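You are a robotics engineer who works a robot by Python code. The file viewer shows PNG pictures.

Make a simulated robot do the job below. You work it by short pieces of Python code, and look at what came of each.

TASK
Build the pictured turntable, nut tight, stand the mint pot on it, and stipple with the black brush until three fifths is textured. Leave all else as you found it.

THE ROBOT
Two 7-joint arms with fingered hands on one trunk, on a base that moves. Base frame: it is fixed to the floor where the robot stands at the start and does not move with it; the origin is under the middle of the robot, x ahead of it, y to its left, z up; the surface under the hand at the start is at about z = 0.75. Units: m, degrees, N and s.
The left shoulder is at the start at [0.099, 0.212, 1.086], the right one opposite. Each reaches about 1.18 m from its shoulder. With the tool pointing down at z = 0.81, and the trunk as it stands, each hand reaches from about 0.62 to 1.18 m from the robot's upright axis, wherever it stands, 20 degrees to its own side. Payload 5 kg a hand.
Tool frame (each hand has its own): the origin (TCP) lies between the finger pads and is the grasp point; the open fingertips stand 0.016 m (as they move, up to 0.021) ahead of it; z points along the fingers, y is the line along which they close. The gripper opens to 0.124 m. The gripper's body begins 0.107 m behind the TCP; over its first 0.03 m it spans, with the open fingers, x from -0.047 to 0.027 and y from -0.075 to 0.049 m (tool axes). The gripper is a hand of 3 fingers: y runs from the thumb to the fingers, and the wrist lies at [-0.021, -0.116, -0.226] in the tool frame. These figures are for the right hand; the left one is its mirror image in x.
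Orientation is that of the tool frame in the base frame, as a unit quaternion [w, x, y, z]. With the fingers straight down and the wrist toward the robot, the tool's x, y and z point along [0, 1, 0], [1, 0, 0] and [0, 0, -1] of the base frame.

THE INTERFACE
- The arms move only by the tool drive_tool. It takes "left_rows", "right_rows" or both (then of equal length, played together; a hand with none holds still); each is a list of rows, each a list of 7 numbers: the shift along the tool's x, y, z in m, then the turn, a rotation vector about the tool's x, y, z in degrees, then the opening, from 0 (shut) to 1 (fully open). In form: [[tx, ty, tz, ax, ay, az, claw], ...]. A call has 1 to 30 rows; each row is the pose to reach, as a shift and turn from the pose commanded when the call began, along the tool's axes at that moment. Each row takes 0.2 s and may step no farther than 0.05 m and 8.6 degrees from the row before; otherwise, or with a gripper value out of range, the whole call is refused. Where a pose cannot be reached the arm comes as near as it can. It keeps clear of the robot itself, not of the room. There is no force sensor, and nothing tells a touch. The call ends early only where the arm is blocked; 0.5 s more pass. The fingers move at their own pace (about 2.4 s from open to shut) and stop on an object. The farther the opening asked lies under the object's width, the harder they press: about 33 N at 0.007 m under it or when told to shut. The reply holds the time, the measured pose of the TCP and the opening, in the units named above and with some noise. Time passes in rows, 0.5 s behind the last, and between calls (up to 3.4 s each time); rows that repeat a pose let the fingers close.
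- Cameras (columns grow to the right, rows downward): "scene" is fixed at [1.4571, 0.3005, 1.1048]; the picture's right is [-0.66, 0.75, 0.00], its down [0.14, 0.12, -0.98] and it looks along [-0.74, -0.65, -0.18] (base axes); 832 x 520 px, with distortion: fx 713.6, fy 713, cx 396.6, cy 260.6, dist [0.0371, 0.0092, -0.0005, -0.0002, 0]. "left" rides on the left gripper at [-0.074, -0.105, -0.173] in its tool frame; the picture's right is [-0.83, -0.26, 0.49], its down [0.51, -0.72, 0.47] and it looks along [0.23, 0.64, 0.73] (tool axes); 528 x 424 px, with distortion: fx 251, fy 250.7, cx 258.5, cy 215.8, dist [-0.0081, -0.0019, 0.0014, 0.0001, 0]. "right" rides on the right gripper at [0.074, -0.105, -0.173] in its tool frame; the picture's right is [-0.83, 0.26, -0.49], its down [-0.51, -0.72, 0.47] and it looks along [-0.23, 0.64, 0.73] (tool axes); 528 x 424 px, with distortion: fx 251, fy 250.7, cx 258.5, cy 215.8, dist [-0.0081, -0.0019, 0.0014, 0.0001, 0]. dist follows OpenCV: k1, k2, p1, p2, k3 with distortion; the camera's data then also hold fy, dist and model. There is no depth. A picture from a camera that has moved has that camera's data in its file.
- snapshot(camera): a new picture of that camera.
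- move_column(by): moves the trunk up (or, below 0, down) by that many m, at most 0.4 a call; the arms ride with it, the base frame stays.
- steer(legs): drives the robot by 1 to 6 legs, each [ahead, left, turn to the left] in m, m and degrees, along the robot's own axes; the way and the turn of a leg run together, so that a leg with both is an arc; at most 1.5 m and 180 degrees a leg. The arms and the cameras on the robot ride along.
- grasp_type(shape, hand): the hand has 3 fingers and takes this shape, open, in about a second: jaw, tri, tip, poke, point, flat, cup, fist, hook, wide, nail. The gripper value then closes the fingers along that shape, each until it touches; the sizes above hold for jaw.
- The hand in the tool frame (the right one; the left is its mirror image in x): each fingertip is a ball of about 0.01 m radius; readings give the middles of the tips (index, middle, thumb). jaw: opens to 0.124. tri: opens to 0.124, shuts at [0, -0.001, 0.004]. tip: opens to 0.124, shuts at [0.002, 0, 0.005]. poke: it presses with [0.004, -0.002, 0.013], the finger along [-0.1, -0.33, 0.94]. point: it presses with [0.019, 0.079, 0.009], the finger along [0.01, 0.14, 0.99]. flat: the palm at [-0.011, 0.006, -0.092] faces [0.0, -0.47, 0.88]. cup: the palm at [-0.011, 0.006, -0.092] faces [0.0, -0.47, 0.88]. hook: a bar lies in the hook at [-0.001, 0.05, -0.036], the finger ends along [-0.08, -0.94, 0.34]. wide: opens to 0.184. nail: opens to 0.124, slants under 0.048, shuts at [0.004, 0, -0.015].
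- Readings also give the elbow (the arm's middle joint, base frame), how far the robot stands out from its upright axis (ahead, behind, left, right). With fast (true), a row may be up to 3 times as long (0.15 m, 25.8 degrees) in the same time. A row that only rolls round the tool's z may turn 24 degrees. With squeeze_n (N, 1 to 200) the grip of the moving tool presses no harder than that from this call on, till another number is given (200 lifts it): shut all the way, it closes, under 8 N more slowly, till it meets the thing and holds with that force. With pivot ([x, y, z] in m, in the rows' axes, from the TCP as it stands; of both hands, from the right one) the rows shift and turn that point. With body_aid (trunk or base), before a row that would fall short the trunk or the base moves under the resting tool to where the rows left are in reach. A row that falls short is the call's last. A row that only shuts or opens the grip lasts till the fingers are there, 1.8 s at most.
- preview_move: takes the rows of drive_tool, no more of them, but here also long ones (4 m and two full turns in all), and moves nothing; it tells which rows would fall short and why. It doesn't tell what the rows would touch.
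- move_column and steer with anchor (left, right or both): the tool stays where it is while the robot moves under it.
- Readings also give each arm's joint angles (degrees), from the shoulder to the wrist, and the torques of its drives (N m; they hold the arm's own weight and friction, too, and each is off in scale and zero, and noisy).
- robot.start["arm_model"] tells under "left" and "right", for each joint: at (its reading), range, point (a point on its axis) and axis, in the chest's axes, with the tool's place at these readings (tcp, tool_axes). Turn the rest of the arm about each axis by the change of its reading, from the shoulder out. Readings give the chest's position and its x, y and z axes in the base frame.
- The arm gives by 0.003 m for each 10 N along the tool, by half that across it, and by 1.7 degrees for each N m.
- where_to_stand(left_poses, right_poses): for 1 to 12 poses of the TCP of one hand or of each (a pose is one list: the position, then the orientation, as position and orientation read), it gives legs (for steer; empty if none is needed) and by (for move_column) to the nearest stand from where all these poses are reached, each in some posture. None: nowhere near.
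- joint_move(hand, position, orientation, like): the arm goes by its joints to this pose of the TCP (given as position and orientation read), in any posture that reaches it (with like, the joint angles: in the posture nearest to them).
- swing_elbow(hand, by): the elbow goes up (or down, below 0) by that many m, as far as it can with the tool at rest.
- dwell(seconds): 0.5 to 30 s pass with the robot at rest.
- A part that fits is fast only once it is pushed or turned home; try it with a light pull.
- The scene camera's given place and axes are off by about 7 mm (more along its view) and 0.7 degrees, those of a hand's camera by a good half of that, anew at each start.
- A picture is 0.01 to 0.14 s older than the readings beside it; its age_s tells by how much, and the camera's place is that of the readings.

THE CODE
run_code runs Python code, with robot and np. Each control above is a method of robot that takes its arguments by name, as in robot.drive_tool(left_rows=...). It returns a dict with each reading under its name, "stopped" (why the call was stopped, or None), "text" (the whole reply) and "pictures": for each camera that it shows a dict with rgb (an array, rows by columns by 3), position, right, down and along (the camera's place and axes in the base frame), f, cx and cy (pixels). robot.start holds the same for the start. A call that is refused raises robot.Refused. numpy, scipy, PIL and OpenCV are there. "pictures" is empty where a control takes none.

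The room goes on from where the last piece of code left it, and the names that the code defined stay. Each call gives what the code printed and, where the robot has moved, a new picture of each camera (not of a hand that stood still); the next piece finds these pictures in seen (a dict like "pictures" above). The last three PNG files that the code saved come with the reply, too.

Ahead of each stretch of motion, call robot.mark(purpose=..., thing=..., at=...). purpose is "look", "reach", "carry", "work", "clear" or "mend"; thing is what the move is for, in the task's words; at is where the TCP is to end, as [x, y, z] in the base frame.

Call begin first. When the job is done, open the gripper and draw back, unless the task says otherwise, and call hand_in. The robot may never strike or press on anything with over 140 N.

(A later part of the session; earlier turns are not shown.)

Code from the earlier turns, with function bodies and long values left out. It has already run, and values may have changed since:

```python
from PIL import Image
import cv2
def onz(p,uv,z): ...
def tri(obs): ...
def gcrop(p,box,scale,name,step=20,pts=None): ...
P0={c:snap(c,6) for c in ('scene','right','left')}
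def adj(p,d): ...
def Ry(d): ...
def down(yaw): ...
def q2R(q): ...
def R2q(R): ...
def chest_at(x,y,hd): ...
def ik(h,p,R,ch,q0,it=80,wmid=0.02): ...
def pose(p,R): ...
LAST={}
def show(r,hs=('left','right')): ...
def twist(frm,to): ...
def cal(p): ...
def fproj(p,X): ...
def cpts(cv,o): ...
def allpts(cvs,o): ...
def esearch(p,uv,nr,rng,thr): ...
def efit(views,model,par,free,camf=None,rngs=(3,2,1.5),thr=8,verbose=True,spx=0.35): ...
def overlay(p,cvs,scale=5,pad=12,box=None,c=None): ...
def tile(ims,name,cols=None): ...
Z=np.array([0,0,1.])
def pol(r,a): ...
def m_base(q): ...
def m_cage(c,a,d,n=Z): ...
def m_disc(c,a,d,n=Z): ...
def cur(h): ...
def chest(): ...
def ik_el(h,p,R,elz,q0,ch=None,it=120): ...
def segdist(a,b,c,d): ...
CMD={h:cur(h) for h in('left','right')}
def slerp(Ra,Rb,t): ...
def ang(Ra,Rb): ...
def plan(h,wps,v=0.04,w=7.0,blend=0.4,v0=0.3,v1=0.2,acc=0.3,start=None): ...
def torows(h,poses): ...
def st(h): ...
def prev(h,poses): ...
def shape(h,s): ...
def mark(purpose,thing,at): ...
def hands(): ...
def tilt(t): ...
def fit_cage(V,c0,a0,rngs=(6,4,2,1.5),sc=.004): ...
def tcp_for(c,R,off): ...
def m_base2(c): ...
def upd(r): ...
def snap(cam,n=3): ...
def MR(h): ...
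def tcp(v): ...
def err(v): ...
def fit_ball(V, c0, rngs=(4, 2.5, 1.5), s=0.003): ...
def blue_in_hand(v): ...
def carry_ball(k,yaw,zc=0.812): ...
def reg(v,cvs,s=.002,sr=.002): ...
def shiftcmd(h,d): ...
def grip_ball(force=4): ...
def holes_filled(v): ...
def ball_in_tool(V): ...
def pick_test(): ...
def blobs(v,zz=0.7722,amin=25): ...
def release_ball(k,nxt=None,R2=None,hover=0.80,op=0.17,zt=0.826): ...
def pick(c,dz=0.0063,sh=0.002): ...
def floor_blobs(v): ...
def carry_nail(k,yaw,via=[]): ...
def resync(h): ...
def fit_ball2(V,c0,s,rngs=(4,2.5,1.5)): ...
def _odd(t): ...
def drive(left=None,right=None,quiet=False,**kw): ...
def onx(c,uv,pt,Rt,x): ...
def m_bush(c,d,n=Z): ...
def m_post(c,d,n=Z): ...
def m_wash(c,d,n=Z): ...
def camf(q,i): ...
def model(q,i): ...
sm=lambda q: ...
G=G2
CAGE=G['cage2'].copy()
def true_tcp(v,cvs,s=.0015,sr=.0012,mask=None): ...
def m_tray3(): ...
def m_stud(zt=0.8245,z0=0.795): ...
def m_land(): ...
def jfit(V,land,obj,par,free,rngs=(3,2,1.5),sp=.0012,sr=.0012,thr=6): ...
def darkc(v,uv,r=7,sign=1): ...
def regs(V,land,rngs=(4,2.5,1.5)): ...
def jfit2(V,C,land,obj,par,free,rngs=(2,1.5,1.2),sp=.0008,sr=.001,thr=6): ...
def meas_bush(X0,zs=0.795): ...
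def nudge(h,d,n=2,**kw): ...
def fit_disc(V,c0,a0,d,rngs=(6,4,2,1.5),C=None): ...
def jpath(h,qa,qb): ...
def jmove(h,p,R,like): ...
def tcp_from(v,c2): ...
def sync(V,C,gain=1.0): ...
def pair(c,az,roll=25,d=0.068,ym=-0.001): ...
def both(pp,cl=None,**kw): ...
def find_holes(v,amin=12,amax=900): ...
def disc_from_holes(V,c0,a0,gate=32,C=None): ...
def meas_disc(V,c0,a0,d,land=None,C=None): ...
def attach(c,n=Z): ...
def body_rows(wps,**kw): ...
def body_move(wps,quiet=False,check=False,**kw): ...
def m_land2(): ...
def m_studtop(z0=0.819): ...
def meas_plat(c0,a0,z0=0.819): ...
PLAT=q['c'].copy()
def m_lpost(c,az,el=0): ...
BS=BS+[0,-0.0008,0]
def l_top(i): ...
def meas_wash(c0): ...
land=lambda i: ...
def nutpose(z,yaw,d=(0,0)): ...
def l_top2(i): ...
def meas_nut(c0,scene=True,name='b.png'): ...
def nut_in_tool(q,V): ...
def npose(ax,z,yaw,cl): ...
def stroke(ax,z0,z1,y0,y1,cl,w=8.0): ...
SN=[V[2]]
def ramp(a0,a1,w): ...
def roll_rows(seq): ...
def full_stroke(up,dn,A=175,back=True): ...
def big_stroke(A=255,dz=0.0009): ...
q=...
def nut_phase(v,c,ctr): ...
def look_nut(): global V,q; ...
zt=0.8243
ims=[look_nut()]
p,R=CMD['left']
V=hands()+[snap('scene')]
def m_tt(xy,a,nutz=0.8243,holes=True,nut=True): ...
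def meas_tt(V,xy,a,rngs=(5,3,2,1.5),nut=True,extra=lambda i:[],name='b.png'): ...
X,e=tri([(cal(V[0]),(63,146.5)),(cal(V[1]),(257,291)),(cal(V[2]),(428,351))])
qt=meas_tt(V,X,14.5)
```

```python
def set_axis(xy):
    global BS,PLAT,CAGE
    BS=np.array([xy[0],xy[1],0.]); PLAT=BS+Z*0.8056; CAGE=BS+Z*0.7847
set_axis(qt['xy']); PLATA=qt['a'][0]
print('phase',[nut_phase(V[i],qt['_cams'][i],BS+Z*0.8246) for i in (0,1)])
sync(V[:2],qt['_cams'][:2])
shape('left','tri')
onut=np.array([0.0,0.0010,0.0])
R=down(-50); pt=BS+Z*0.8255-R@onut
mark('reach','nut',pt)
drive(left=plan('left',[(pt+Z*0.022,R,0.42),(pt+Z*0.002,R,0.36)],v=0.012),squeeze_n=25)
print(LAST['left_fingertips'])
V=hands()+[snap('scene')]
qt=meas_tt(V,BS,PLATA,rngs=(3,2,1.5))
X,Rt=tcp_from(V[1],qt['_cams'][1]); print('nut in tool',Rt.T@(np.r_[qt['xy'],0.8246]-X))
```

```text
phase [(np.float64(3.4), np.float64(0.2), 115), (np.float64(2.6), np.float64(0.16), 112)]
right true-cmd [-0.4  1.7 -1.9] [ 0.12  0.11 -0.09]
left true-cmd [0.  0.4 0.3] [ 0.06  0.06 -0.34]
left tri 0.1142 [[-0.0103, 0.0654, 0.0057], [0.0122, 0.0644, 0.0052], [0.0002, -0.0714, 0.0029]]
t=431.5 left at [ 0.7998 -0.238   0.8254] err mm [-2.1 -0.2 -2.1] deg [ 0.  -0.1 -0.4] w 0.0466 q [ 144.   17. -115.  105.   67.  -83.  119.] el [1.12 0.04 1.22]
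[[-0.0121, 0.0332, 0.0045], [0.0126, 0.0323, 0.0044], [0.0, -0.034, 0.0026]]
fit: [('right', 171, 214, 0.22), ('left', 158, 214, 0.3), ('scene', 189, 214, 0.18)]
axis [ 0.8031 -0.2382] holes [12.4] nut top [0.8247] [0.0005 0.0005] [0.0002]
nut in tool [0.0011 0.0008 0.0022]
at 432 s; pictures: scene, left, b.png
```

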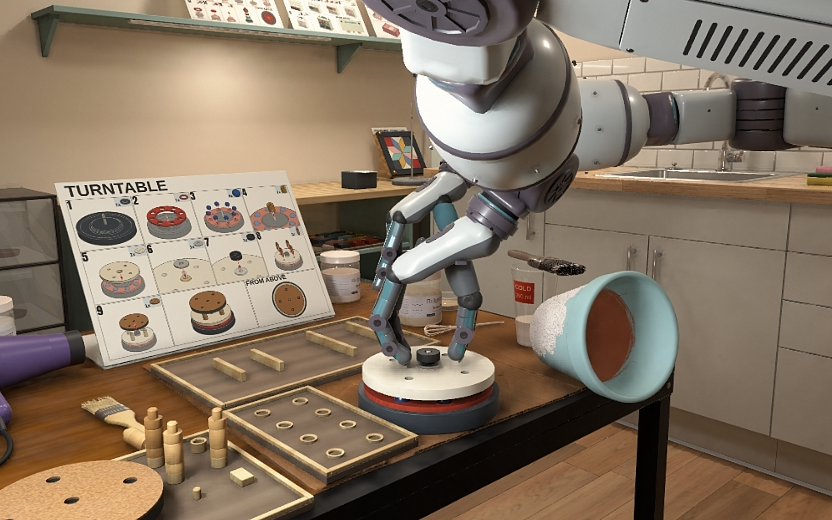

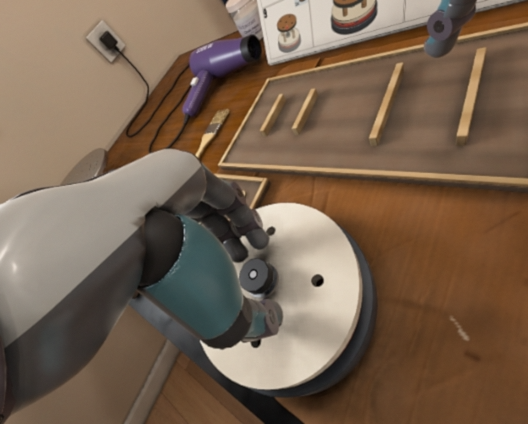

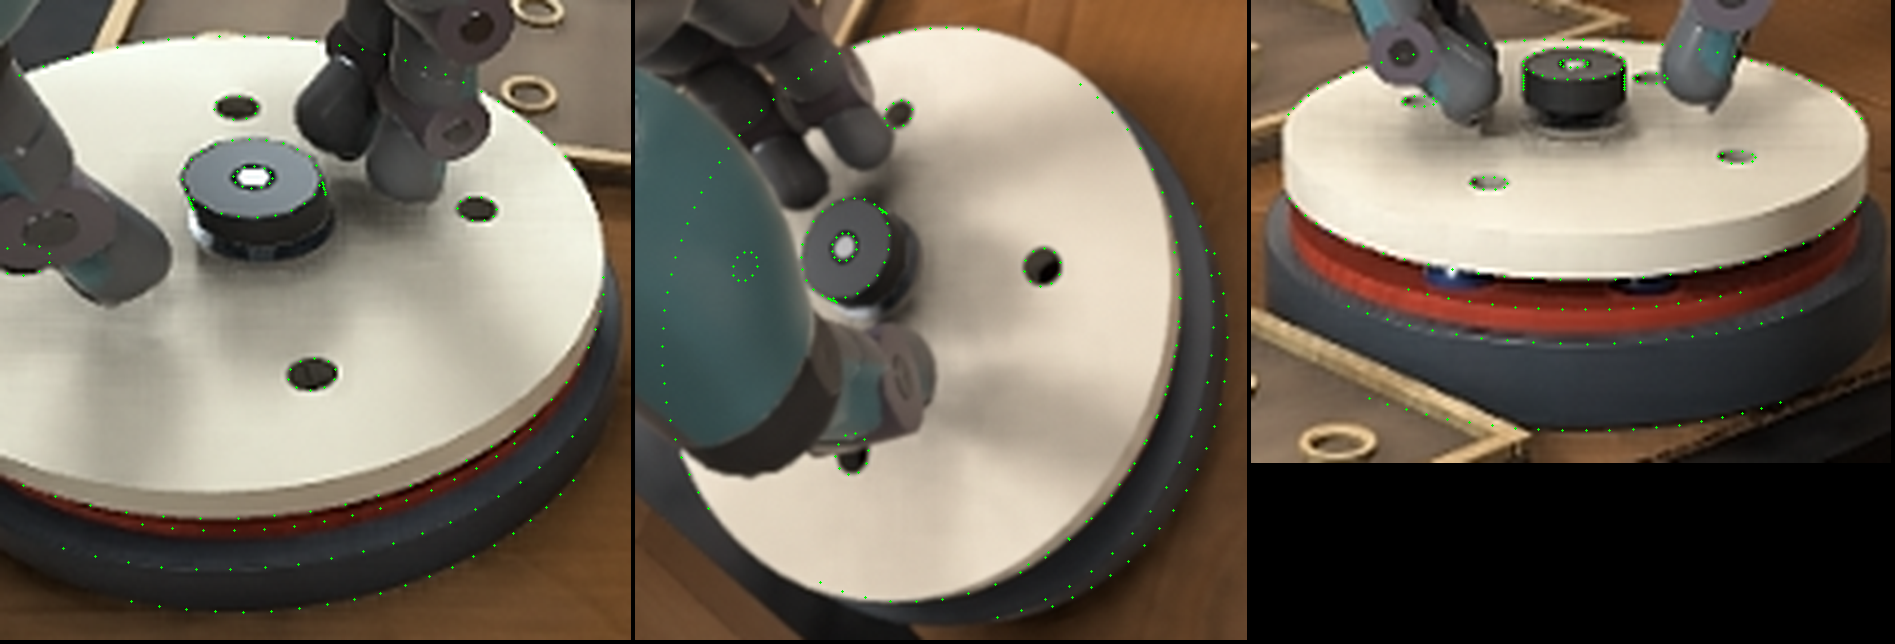

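```python
p,R=CMD['left']; p2=p+R@np.array([0.0008,0,0.0018])
mark('work','nut',p2)
drive(left=[(p2,R,0.3),(p2,R,0.0)],squeeze_n=18,quiet=True)
SQ=18
def look2():
    global qt,V
    V=hands()+[snap('scene')]; qt=meas_tt(V,BS,PLATA,rngs=(3,2,1.5),name=None); SN.append(V[2])
    X,Rt=tcp_from(V[1],qt['_cams'][1]); print('nut in tool',Rt.T@(np.r_[qt['xy'],0.8246]-X))
    print('phase',[nut_phase(V[i],qt['_cams'][i],np.r_[qt['xy'],qt['nz']]) for i in (0,1)],'torques',LAST['left_joint torques'],'w',LAST['left_width'],LAST['left_fingertips'])
    return np.hstack([cv2.resize((255*(V[1]['rgb'][250:300,228:288]/255.)**0.6).astype(np.uint8),None,fx=9,fy=9,interpolation=cv2.INTER_LANCZOS4),cv2.resize((255*(V[0]['rgb'][125:175,35:95]/255.)**0.6).astype(np.uint8),None,fx=9,fy=9,interpolation=cv2.INTER_LANCZOS4),cv2.resize(V[2]['rgb'][335:425,355:505],None,fx=5,fy=5,interpolation=cv2.INTER_LANCZOS4)])
ims=[look2()]
roll_rows([(0,a,0.0) for a in ramp(0,45,10)]); ims.append(look2())
tile(ims,'a.png',1)
```

```text
fit: [('right', 167, 214, 0.14), ('left', 161, 214, 0.28), ('scene', 190, 214, 0.17)]
axis [ 0.8024 -0.2384] holes [12.3] nut top [0.8245] [0.0005 0.0005] [0.0002]
nut in tool [0.0003 0.0013 0.0004]
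phase [(np.float64(3.8), np.float64(0.18), 114), (np.float64(2.6), np.float64(0.12), 99)] torques [46.33, -0.52, 19.86, -8.37, -0.61, -0.66, 0.13] w 0.0224 [[-0.0118, 0.0208, 0.0046], [0.013, 0.0211, 0.006], [-0.0002, -0.0201, 0.0035]]
t=435.2 left at [ 0.7993 -0.2362  0.8259] err mm [-4.   0.8  0.2] deg [-0.  -0.3  0.2] w 0.022 q [ 145.   27. -117.  111.   60.  -54.   80.] el [1.19 0.08 1.21]
fit: [('right', 168, 214, 0.18), ('left', 152, 214, 0.26), ('scene', 174, 214, 0.18)]
axis [ 0.8024 -0.2387] holes [12.3] nut top [0.8246] [0.0006 0.0005] [0.0002]
nut in tool [0.0011 0.0011 0.0008]
phase [(np.float64(1.1), np.float64(0.19), 101), (np.float64(28.8), np.float64(0.02), 83)] torques [45.45, -0.15, 21.57, -10.03, -0.9, -0.12, -0.24] w 0.022 [[-0.0116, 0.0172, 0.0042], [0.0132, 0.0209, 0.0039], [-0.0036, -0.0197, 0.0034]]
at 435 s; pictures: scene, left, a.png
```

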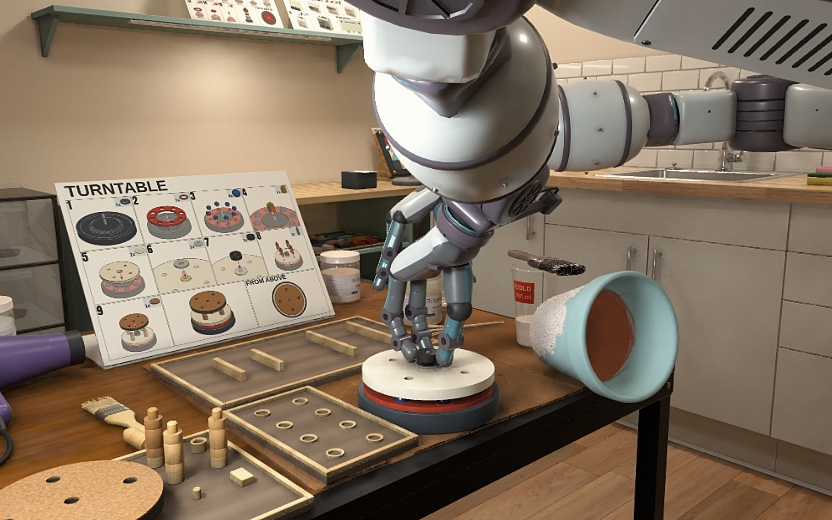

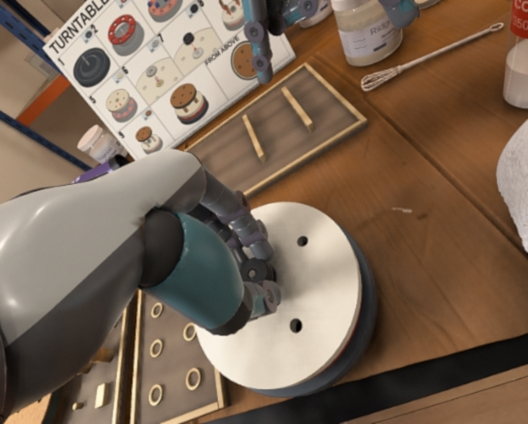

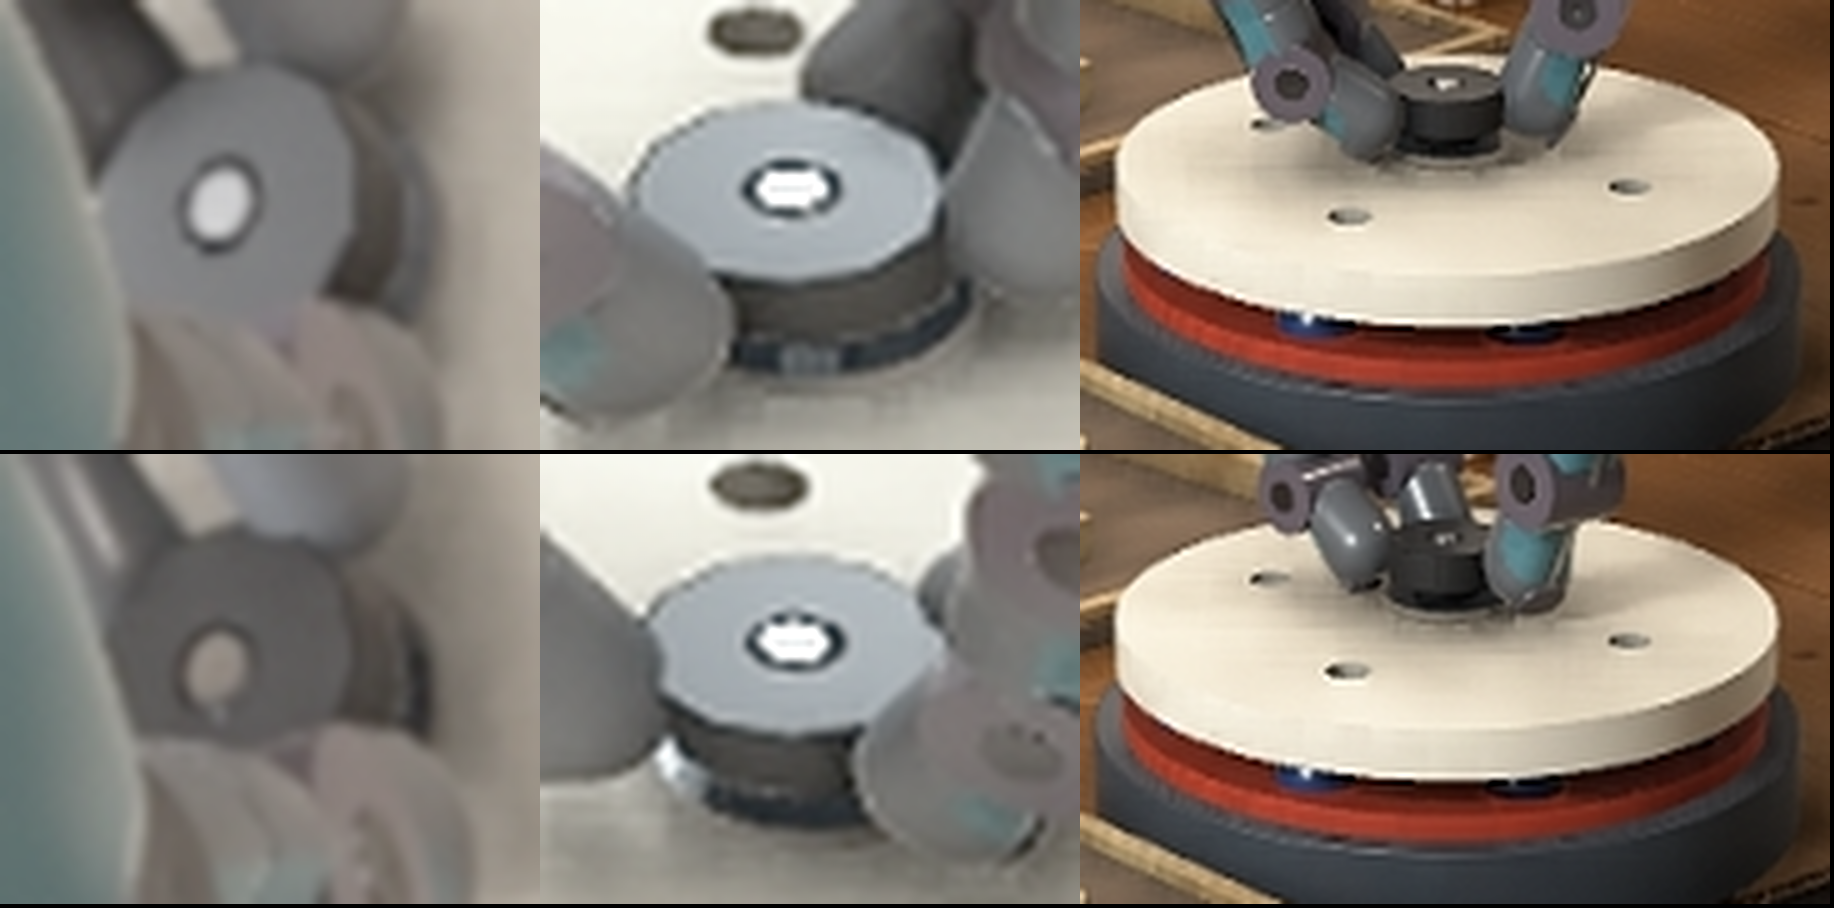

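```python
SQ=26
roll_rows([(0,a,0.0) for a in (0,5,10,14)]); ims=[look2()]
tile(ims,'a.png',1)
```

```text
t=436.5 left at [ 0.8033 -0.2358  0.8255] err mm [-0.2  1.3 -0.2] deg [-0.3  0.1 -0. ] w 0.0194 q [ 145.   30. -118.  109.   64.  -44.   64.] el [1.2  0.09 1.21]
fit: [('right', 170, 214, 0.24), ('left', 145, 214, 0.25), ('scene', 183, 214, 0.18)]
axis [ 0.8046 -0.2392] holes [11.5] nut top [0.8244] [0.0005 0.0005] [0.0002]
nut in tool [0.0022 0.0008 0.0008]
phase [(np.float64(2.9), np.float64(0.15), 69), (np.float64(1.8), np.float64(0.28), 61)] torques [45.82, -1.32, 23.69, -10.26, -0.54, 0.53, -0.1] w 0.0194 [[-0.0122, 0.0172, 0.0037], [0.0137, 0.0183, 0.0032], [-0.0052, -0.0166, 0.0015]]
at 437 s; pictures: scene, left, a.png
```

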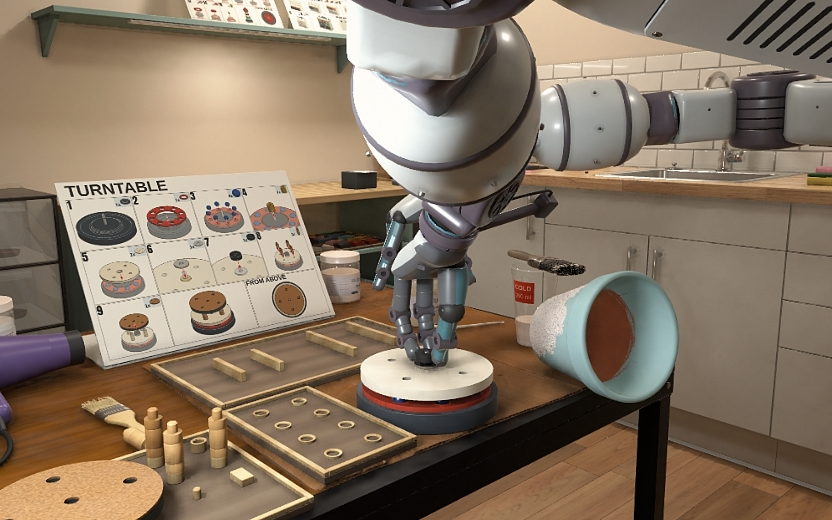

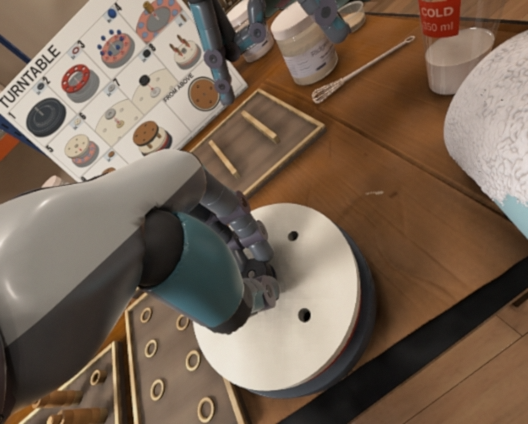

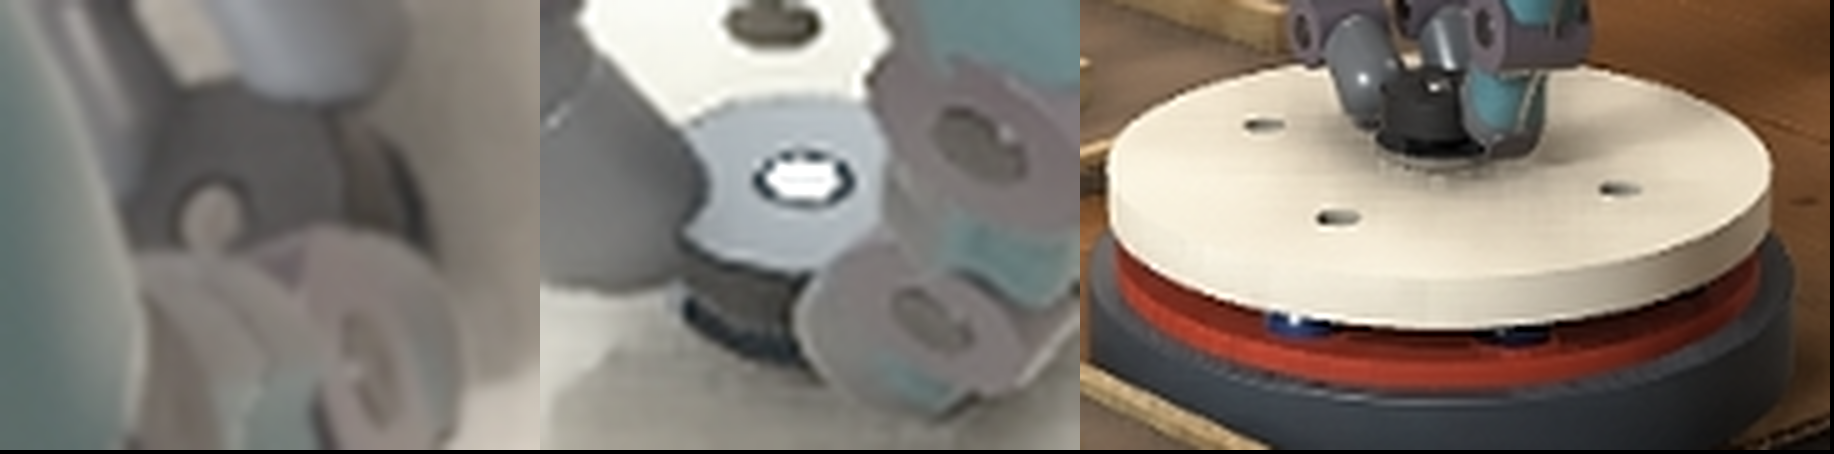

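```python
p,R=CMD['left']
drive(left=[(p,R,0.34)],squeeze_n=25,quiet=True)
ims=[look2()]
set_axis(qt['xy']); PLATA=qt['a'][0]
X,Rt=tcp_from(V[1],qt['_cams'][1]); o=Rt.T@(BS+Z*0.8245-X); print(o)
d=R@(o-np.array([0.0005,0.0008,-0.0018])); print(d)
nudge('left',d,1)
ims.append(look2())
tile(ims,'a.png',1)
```

```text
fit: [('right', 177, 214, 0.27), ('left', 156, 214, 0.27), ('scene', 187, 214, 0.18)]
axis [ 0.8045 -0.2392] holes [11.5] nut top [0.8247] [0.0005 0.0005] [0.0002]
nut in tool [ 0.0019 -0.0001  0.0018]
phase [(np.float64(0.6), np.float64(0.28), 117), (np.float64(29.6), np.float64(0.2), 96)] torques [44.66, -3.56, 21.44, -6.84, 0.13, 0.47, 0.09] w 0.0421 [[-0.0121, 0.0292, 0.0052], [0.0122, 0.0313, 0.0051], [-0.0005, -0.0323, 0.0039]]
[ 0.0019 -0.0001  0.0019]
[ 0.0017  0.0004 -0.0037]
fit: [('right', 174, 214, 0.26), ('left', 151, 214, 0.32), ('scene', 184, 214, 0.19)]
axis [ 0.8047 -0.2394] holes [11.5] nut top [0.8244] [0.0005 0.0005] [0.0002]
nut in tool [ 0.0015  0.0008 -0.002 ]
phase [(np.float64(0.9), np.float64(0.19), 118), (np.float64(28.4), np.float64(0.21), 92)] torques [43.78, -4.33, 20.87, -7.15, 0.03, 0.46, 0.16] w 0.0423 [[-0.0121, 0.0292, 0.0052], [0.0122, 0.0313, 0.0051], [-0.0005, -0.0323, 0.0039]]
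at 439 s; pictures: scene, left, a.png
```

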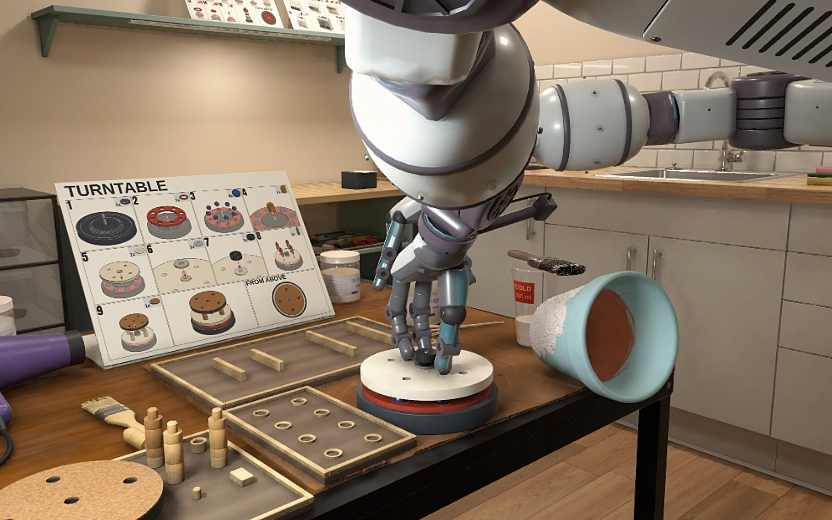

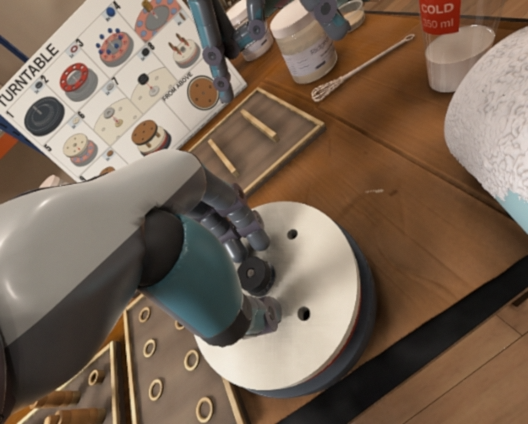

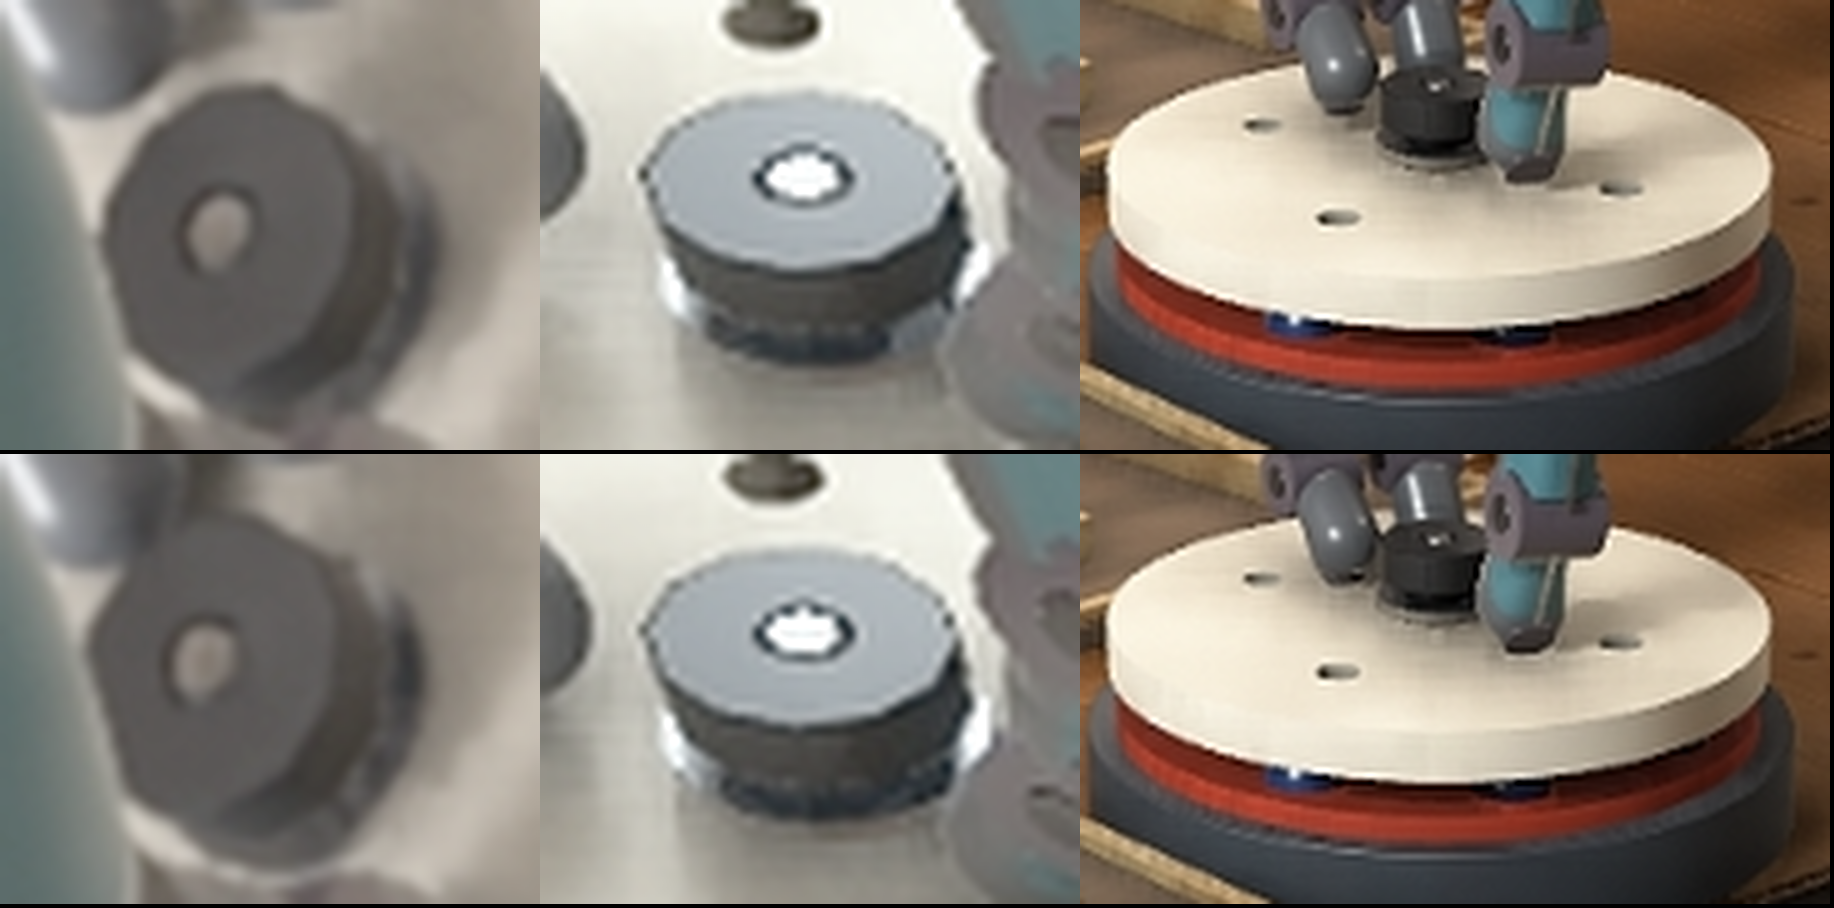

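```python
onut=np.array([0.0012,0.0008,0.0]); SQ=28
roll_rows([(0,0,0.0)]+[(0,a,0.0) for a in (3,8,14,20,25)]); ims=[look2()]
tile(ims,'a.png',1)
```

```text
t=441.5 left at [ 0.8005 -0.2351  0.8247] err mm [-5.3  1.3  2.7] deg [-0.1  0.6 -0.3] w 0.0147 q [ 144.   31. -119.  104.   90.  -32.   18.] el [1.21 0.1  1.21]
fit: [('right', 82, 214, 0.53), ('left', 58, 214, 0.58), ('scene', 107, 214, 0.54)]
axis [ 0.8043 -0.2387] holes [10.1] nut top [0.8238] [0.0006 0.0005] [0.0003]
nut in tool [ 0.0027 -0.0015 -0.0018]
phase [(np.float64(22.2), np.float64(0.41), 50), (np.float64(27.7), np.float64(0.13), 72)] torques [43.45, 1.86, 16.83, -12.86, -0.62, -0.88, -0.68] w 0.0147 [[-0.0123, 0.007, 0.0017], [0.0131, 0.0203, 0.0051], [-0.0063, -0.0046, -0.001]]
at 442 s; pictures: scene, left, a.png
```

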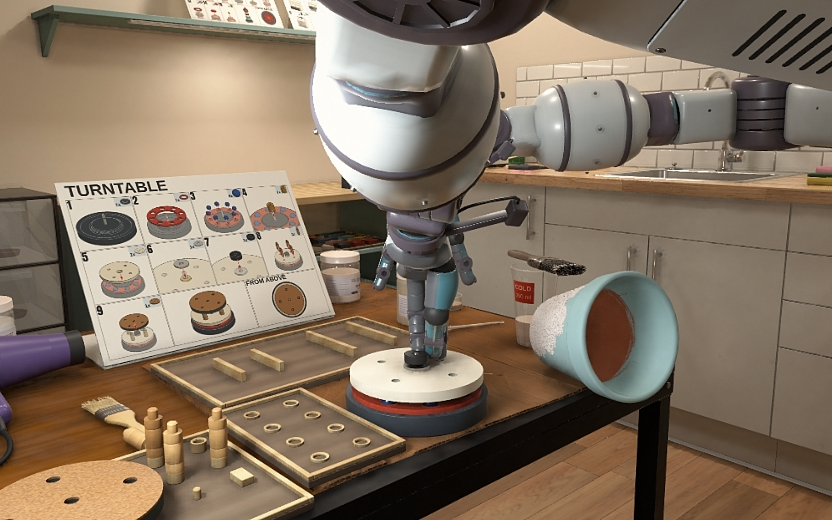

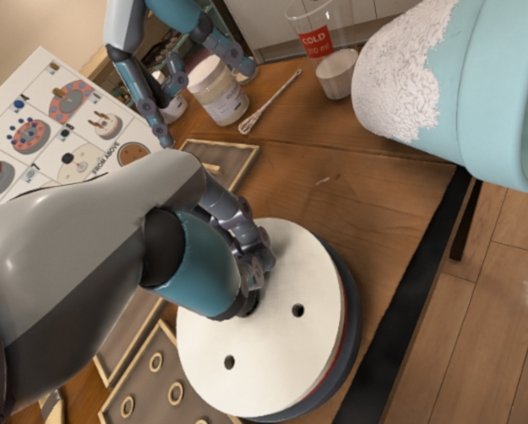

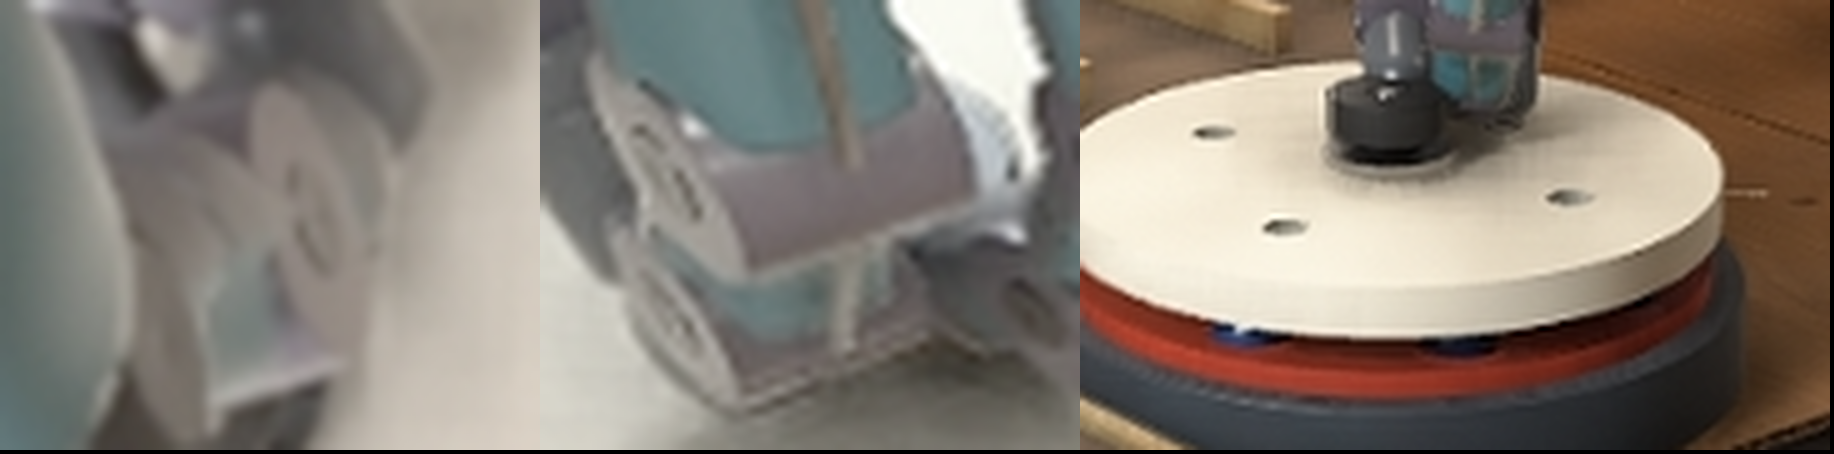

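```python
p,R=CMD['left']
mark('clear','nut',p+Z*0.06)
drive(left=[(p+Z*0.002,R,0.12),(p+Z*0.012,R,0.2),(p+Z*0.03,R,0.3),(p+Z*0.05,R,0.36),(p+Z*0.06,R,0.36)],squeeze_n=20)
V=hands()+[snap('scene')]
Image.fromarray(np.hstack([V[0]['rgb'],V[1]['rgb']])).resize((1848,742),Image.LANCZOS).save('a.png')
tile([cv2.resize(s['rgb'][330:520,130:520],None,fx=3,fy=3,interpolation=cv2.INTER_LANCZOS4) for s in (P0['scene'],V[2])],'c.png',1)
```

```text
t=443.4 left at [ 0.805  -0.2369  0.8821] err mm [-0.8 -0.5  0.1] deg [-0.1  0.1 -0.2] w 0.0418 q [ 148.   32. -116.  104.   96.  -36.   14.] el [1.22 0.11 1.23]
at 443 s; pictures: scene, left, a.png, c.png
```

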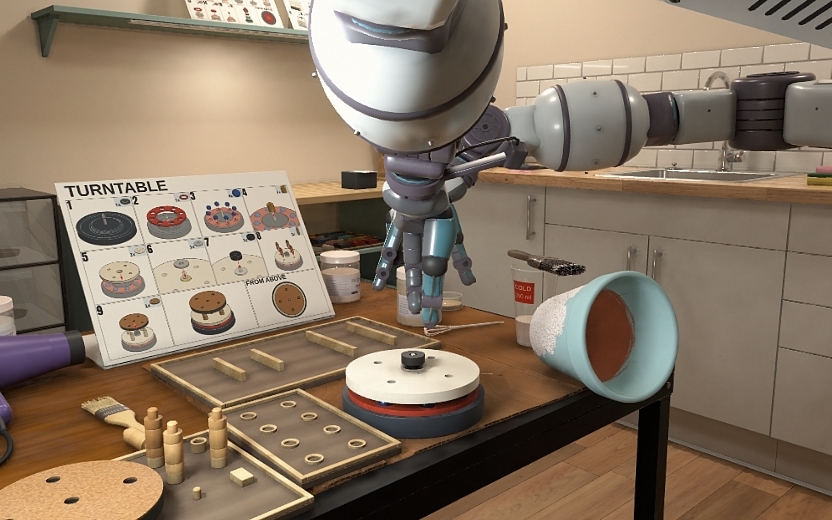

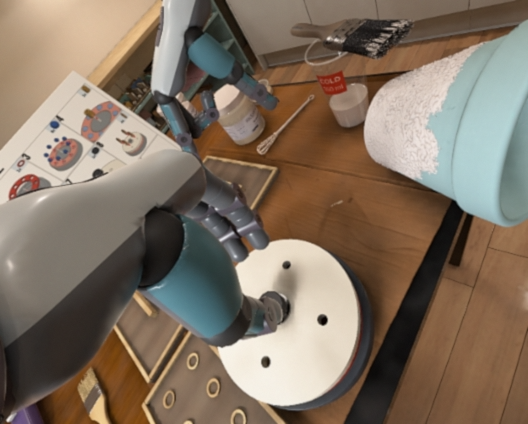

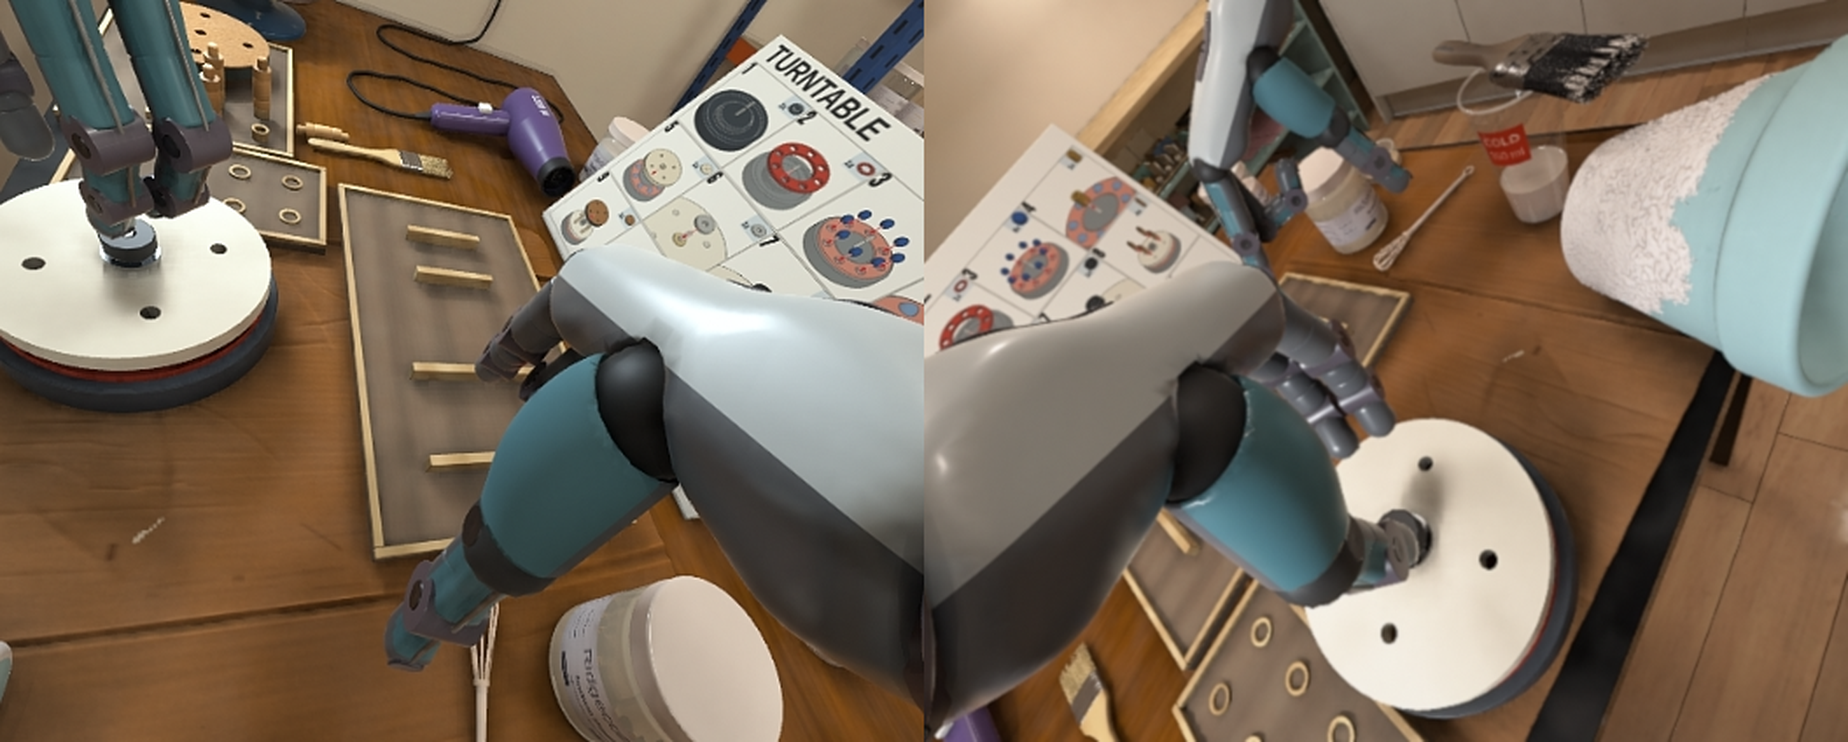

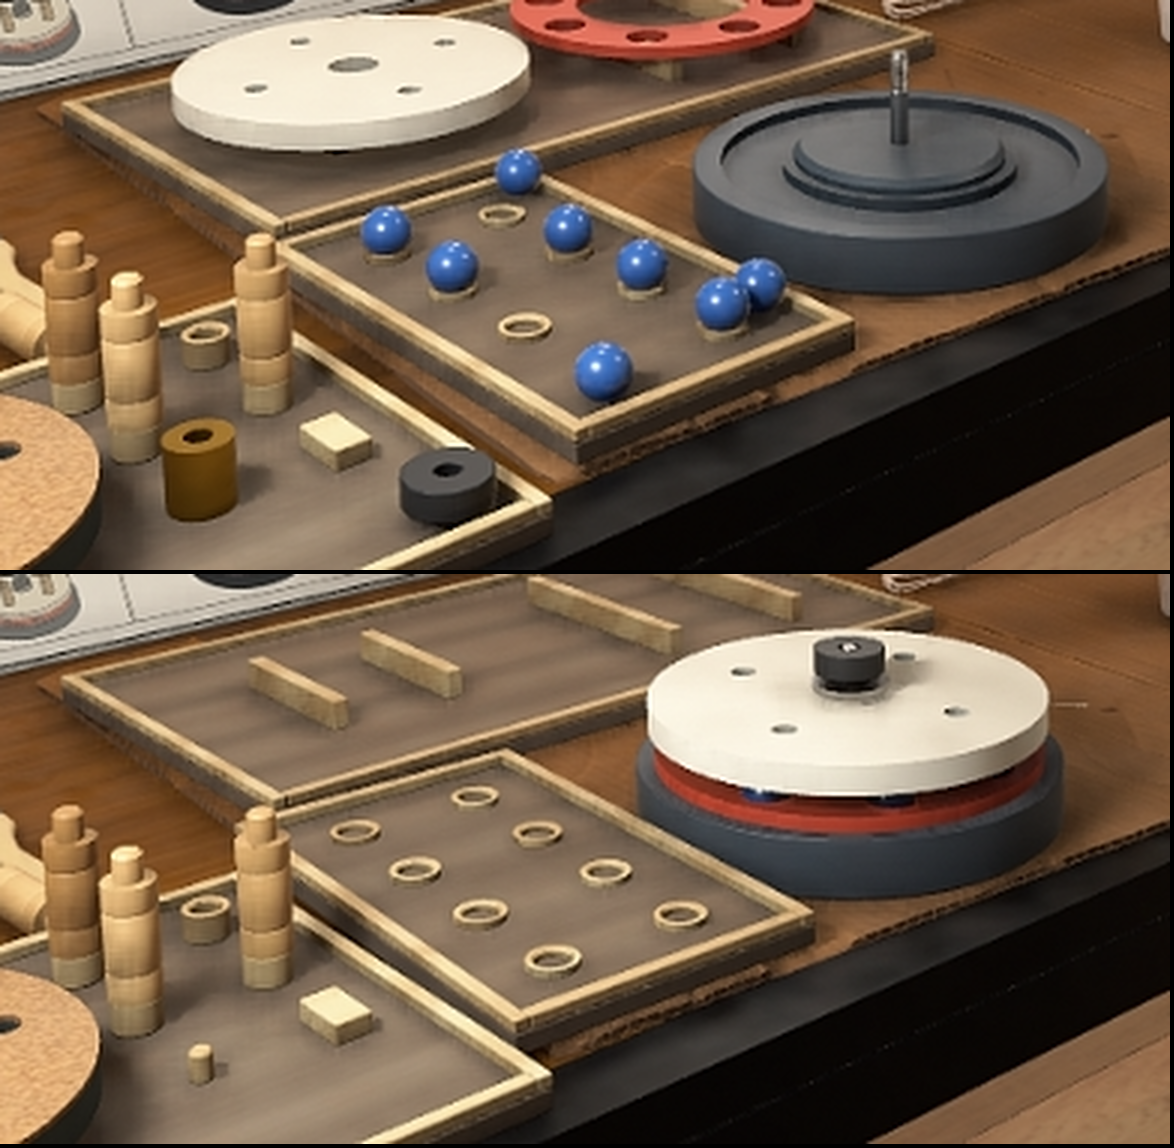

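```python
X,e=tri([(cal(V[0]),(73,131)),(cal(V[2]),(413,353.5))]); print(X,e)
qt=meas_tt(V,X,10.)
print('phase',[nut_phase(V[i],qt['_cams'][i],np.r_[qt['xy'],qt['nz']]) for i in (0,1,2)])
cs=cal(V[2])
for a,b in (((578,430),(520,1019-574)),((853,316),(815,911-574)),((528,176),(505,752-574))):
    A=onz(cs,(130+a[0]/3,330+a[1]/3),0.767); B=onz(cs,(130+b[0]/3,330+b[1]/3),0.767); print(A,B,B-A)
set_axis(qt['xy']); PLATA=qt['a'][0]; P10=V
S=snap('scene',6)
gcrop((255*(S['rgb']/255.)**0.6).astype(np.uint8),(390,340,440,380),22,'a.png',step=0,pts=fproj(qt['_cams'][2],allpts(m_bush(BS+Z*0.8245,G['nutd'])+[('c',BS+Z*0.8094,Z,0.0157,'all',40),('c',BS+Z*0.8094,Z,0.008,'near',20)],S['position'])[0]))
```

```text
[ 0.8229 -0.2463  0.8253] [array([-0.9,  0.6]), array([-0.8, -0.4])]
fit: [('right', 177, 214, 0.28), ('left', 153, 214, 0.29), ('scene', 205, 214, 0.14)]
axis [ 0.8237 -0.246 ] holes [11.3] nut top [0.8246] [0.0005 0.0005] [0.0002]
phase [(np.float64(25.3), np.float64(0.15), 83), (np.float64(3.6), np.float64(0.1), 69), (np.float64(28.9), np.float64(0.26), 109)]
[ 1.0261 -0.1874  0.767 ] [ 1.045  -0.1941  0.767 ] [ 0.0188 -0.0067  0.    ]
[ 0.9026 -0.1754  0.767 ] [ 0.9246 -0.1744  0.767 ] [0.022 0.001 0.   ]
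[ 0.8869 -0.3716  0.767 ] [ 0.8949 -0.3774  0.767 ] [ 0.0079 -0.0057  0.    ]
at 443 s; pictures: b.png, a.png
```

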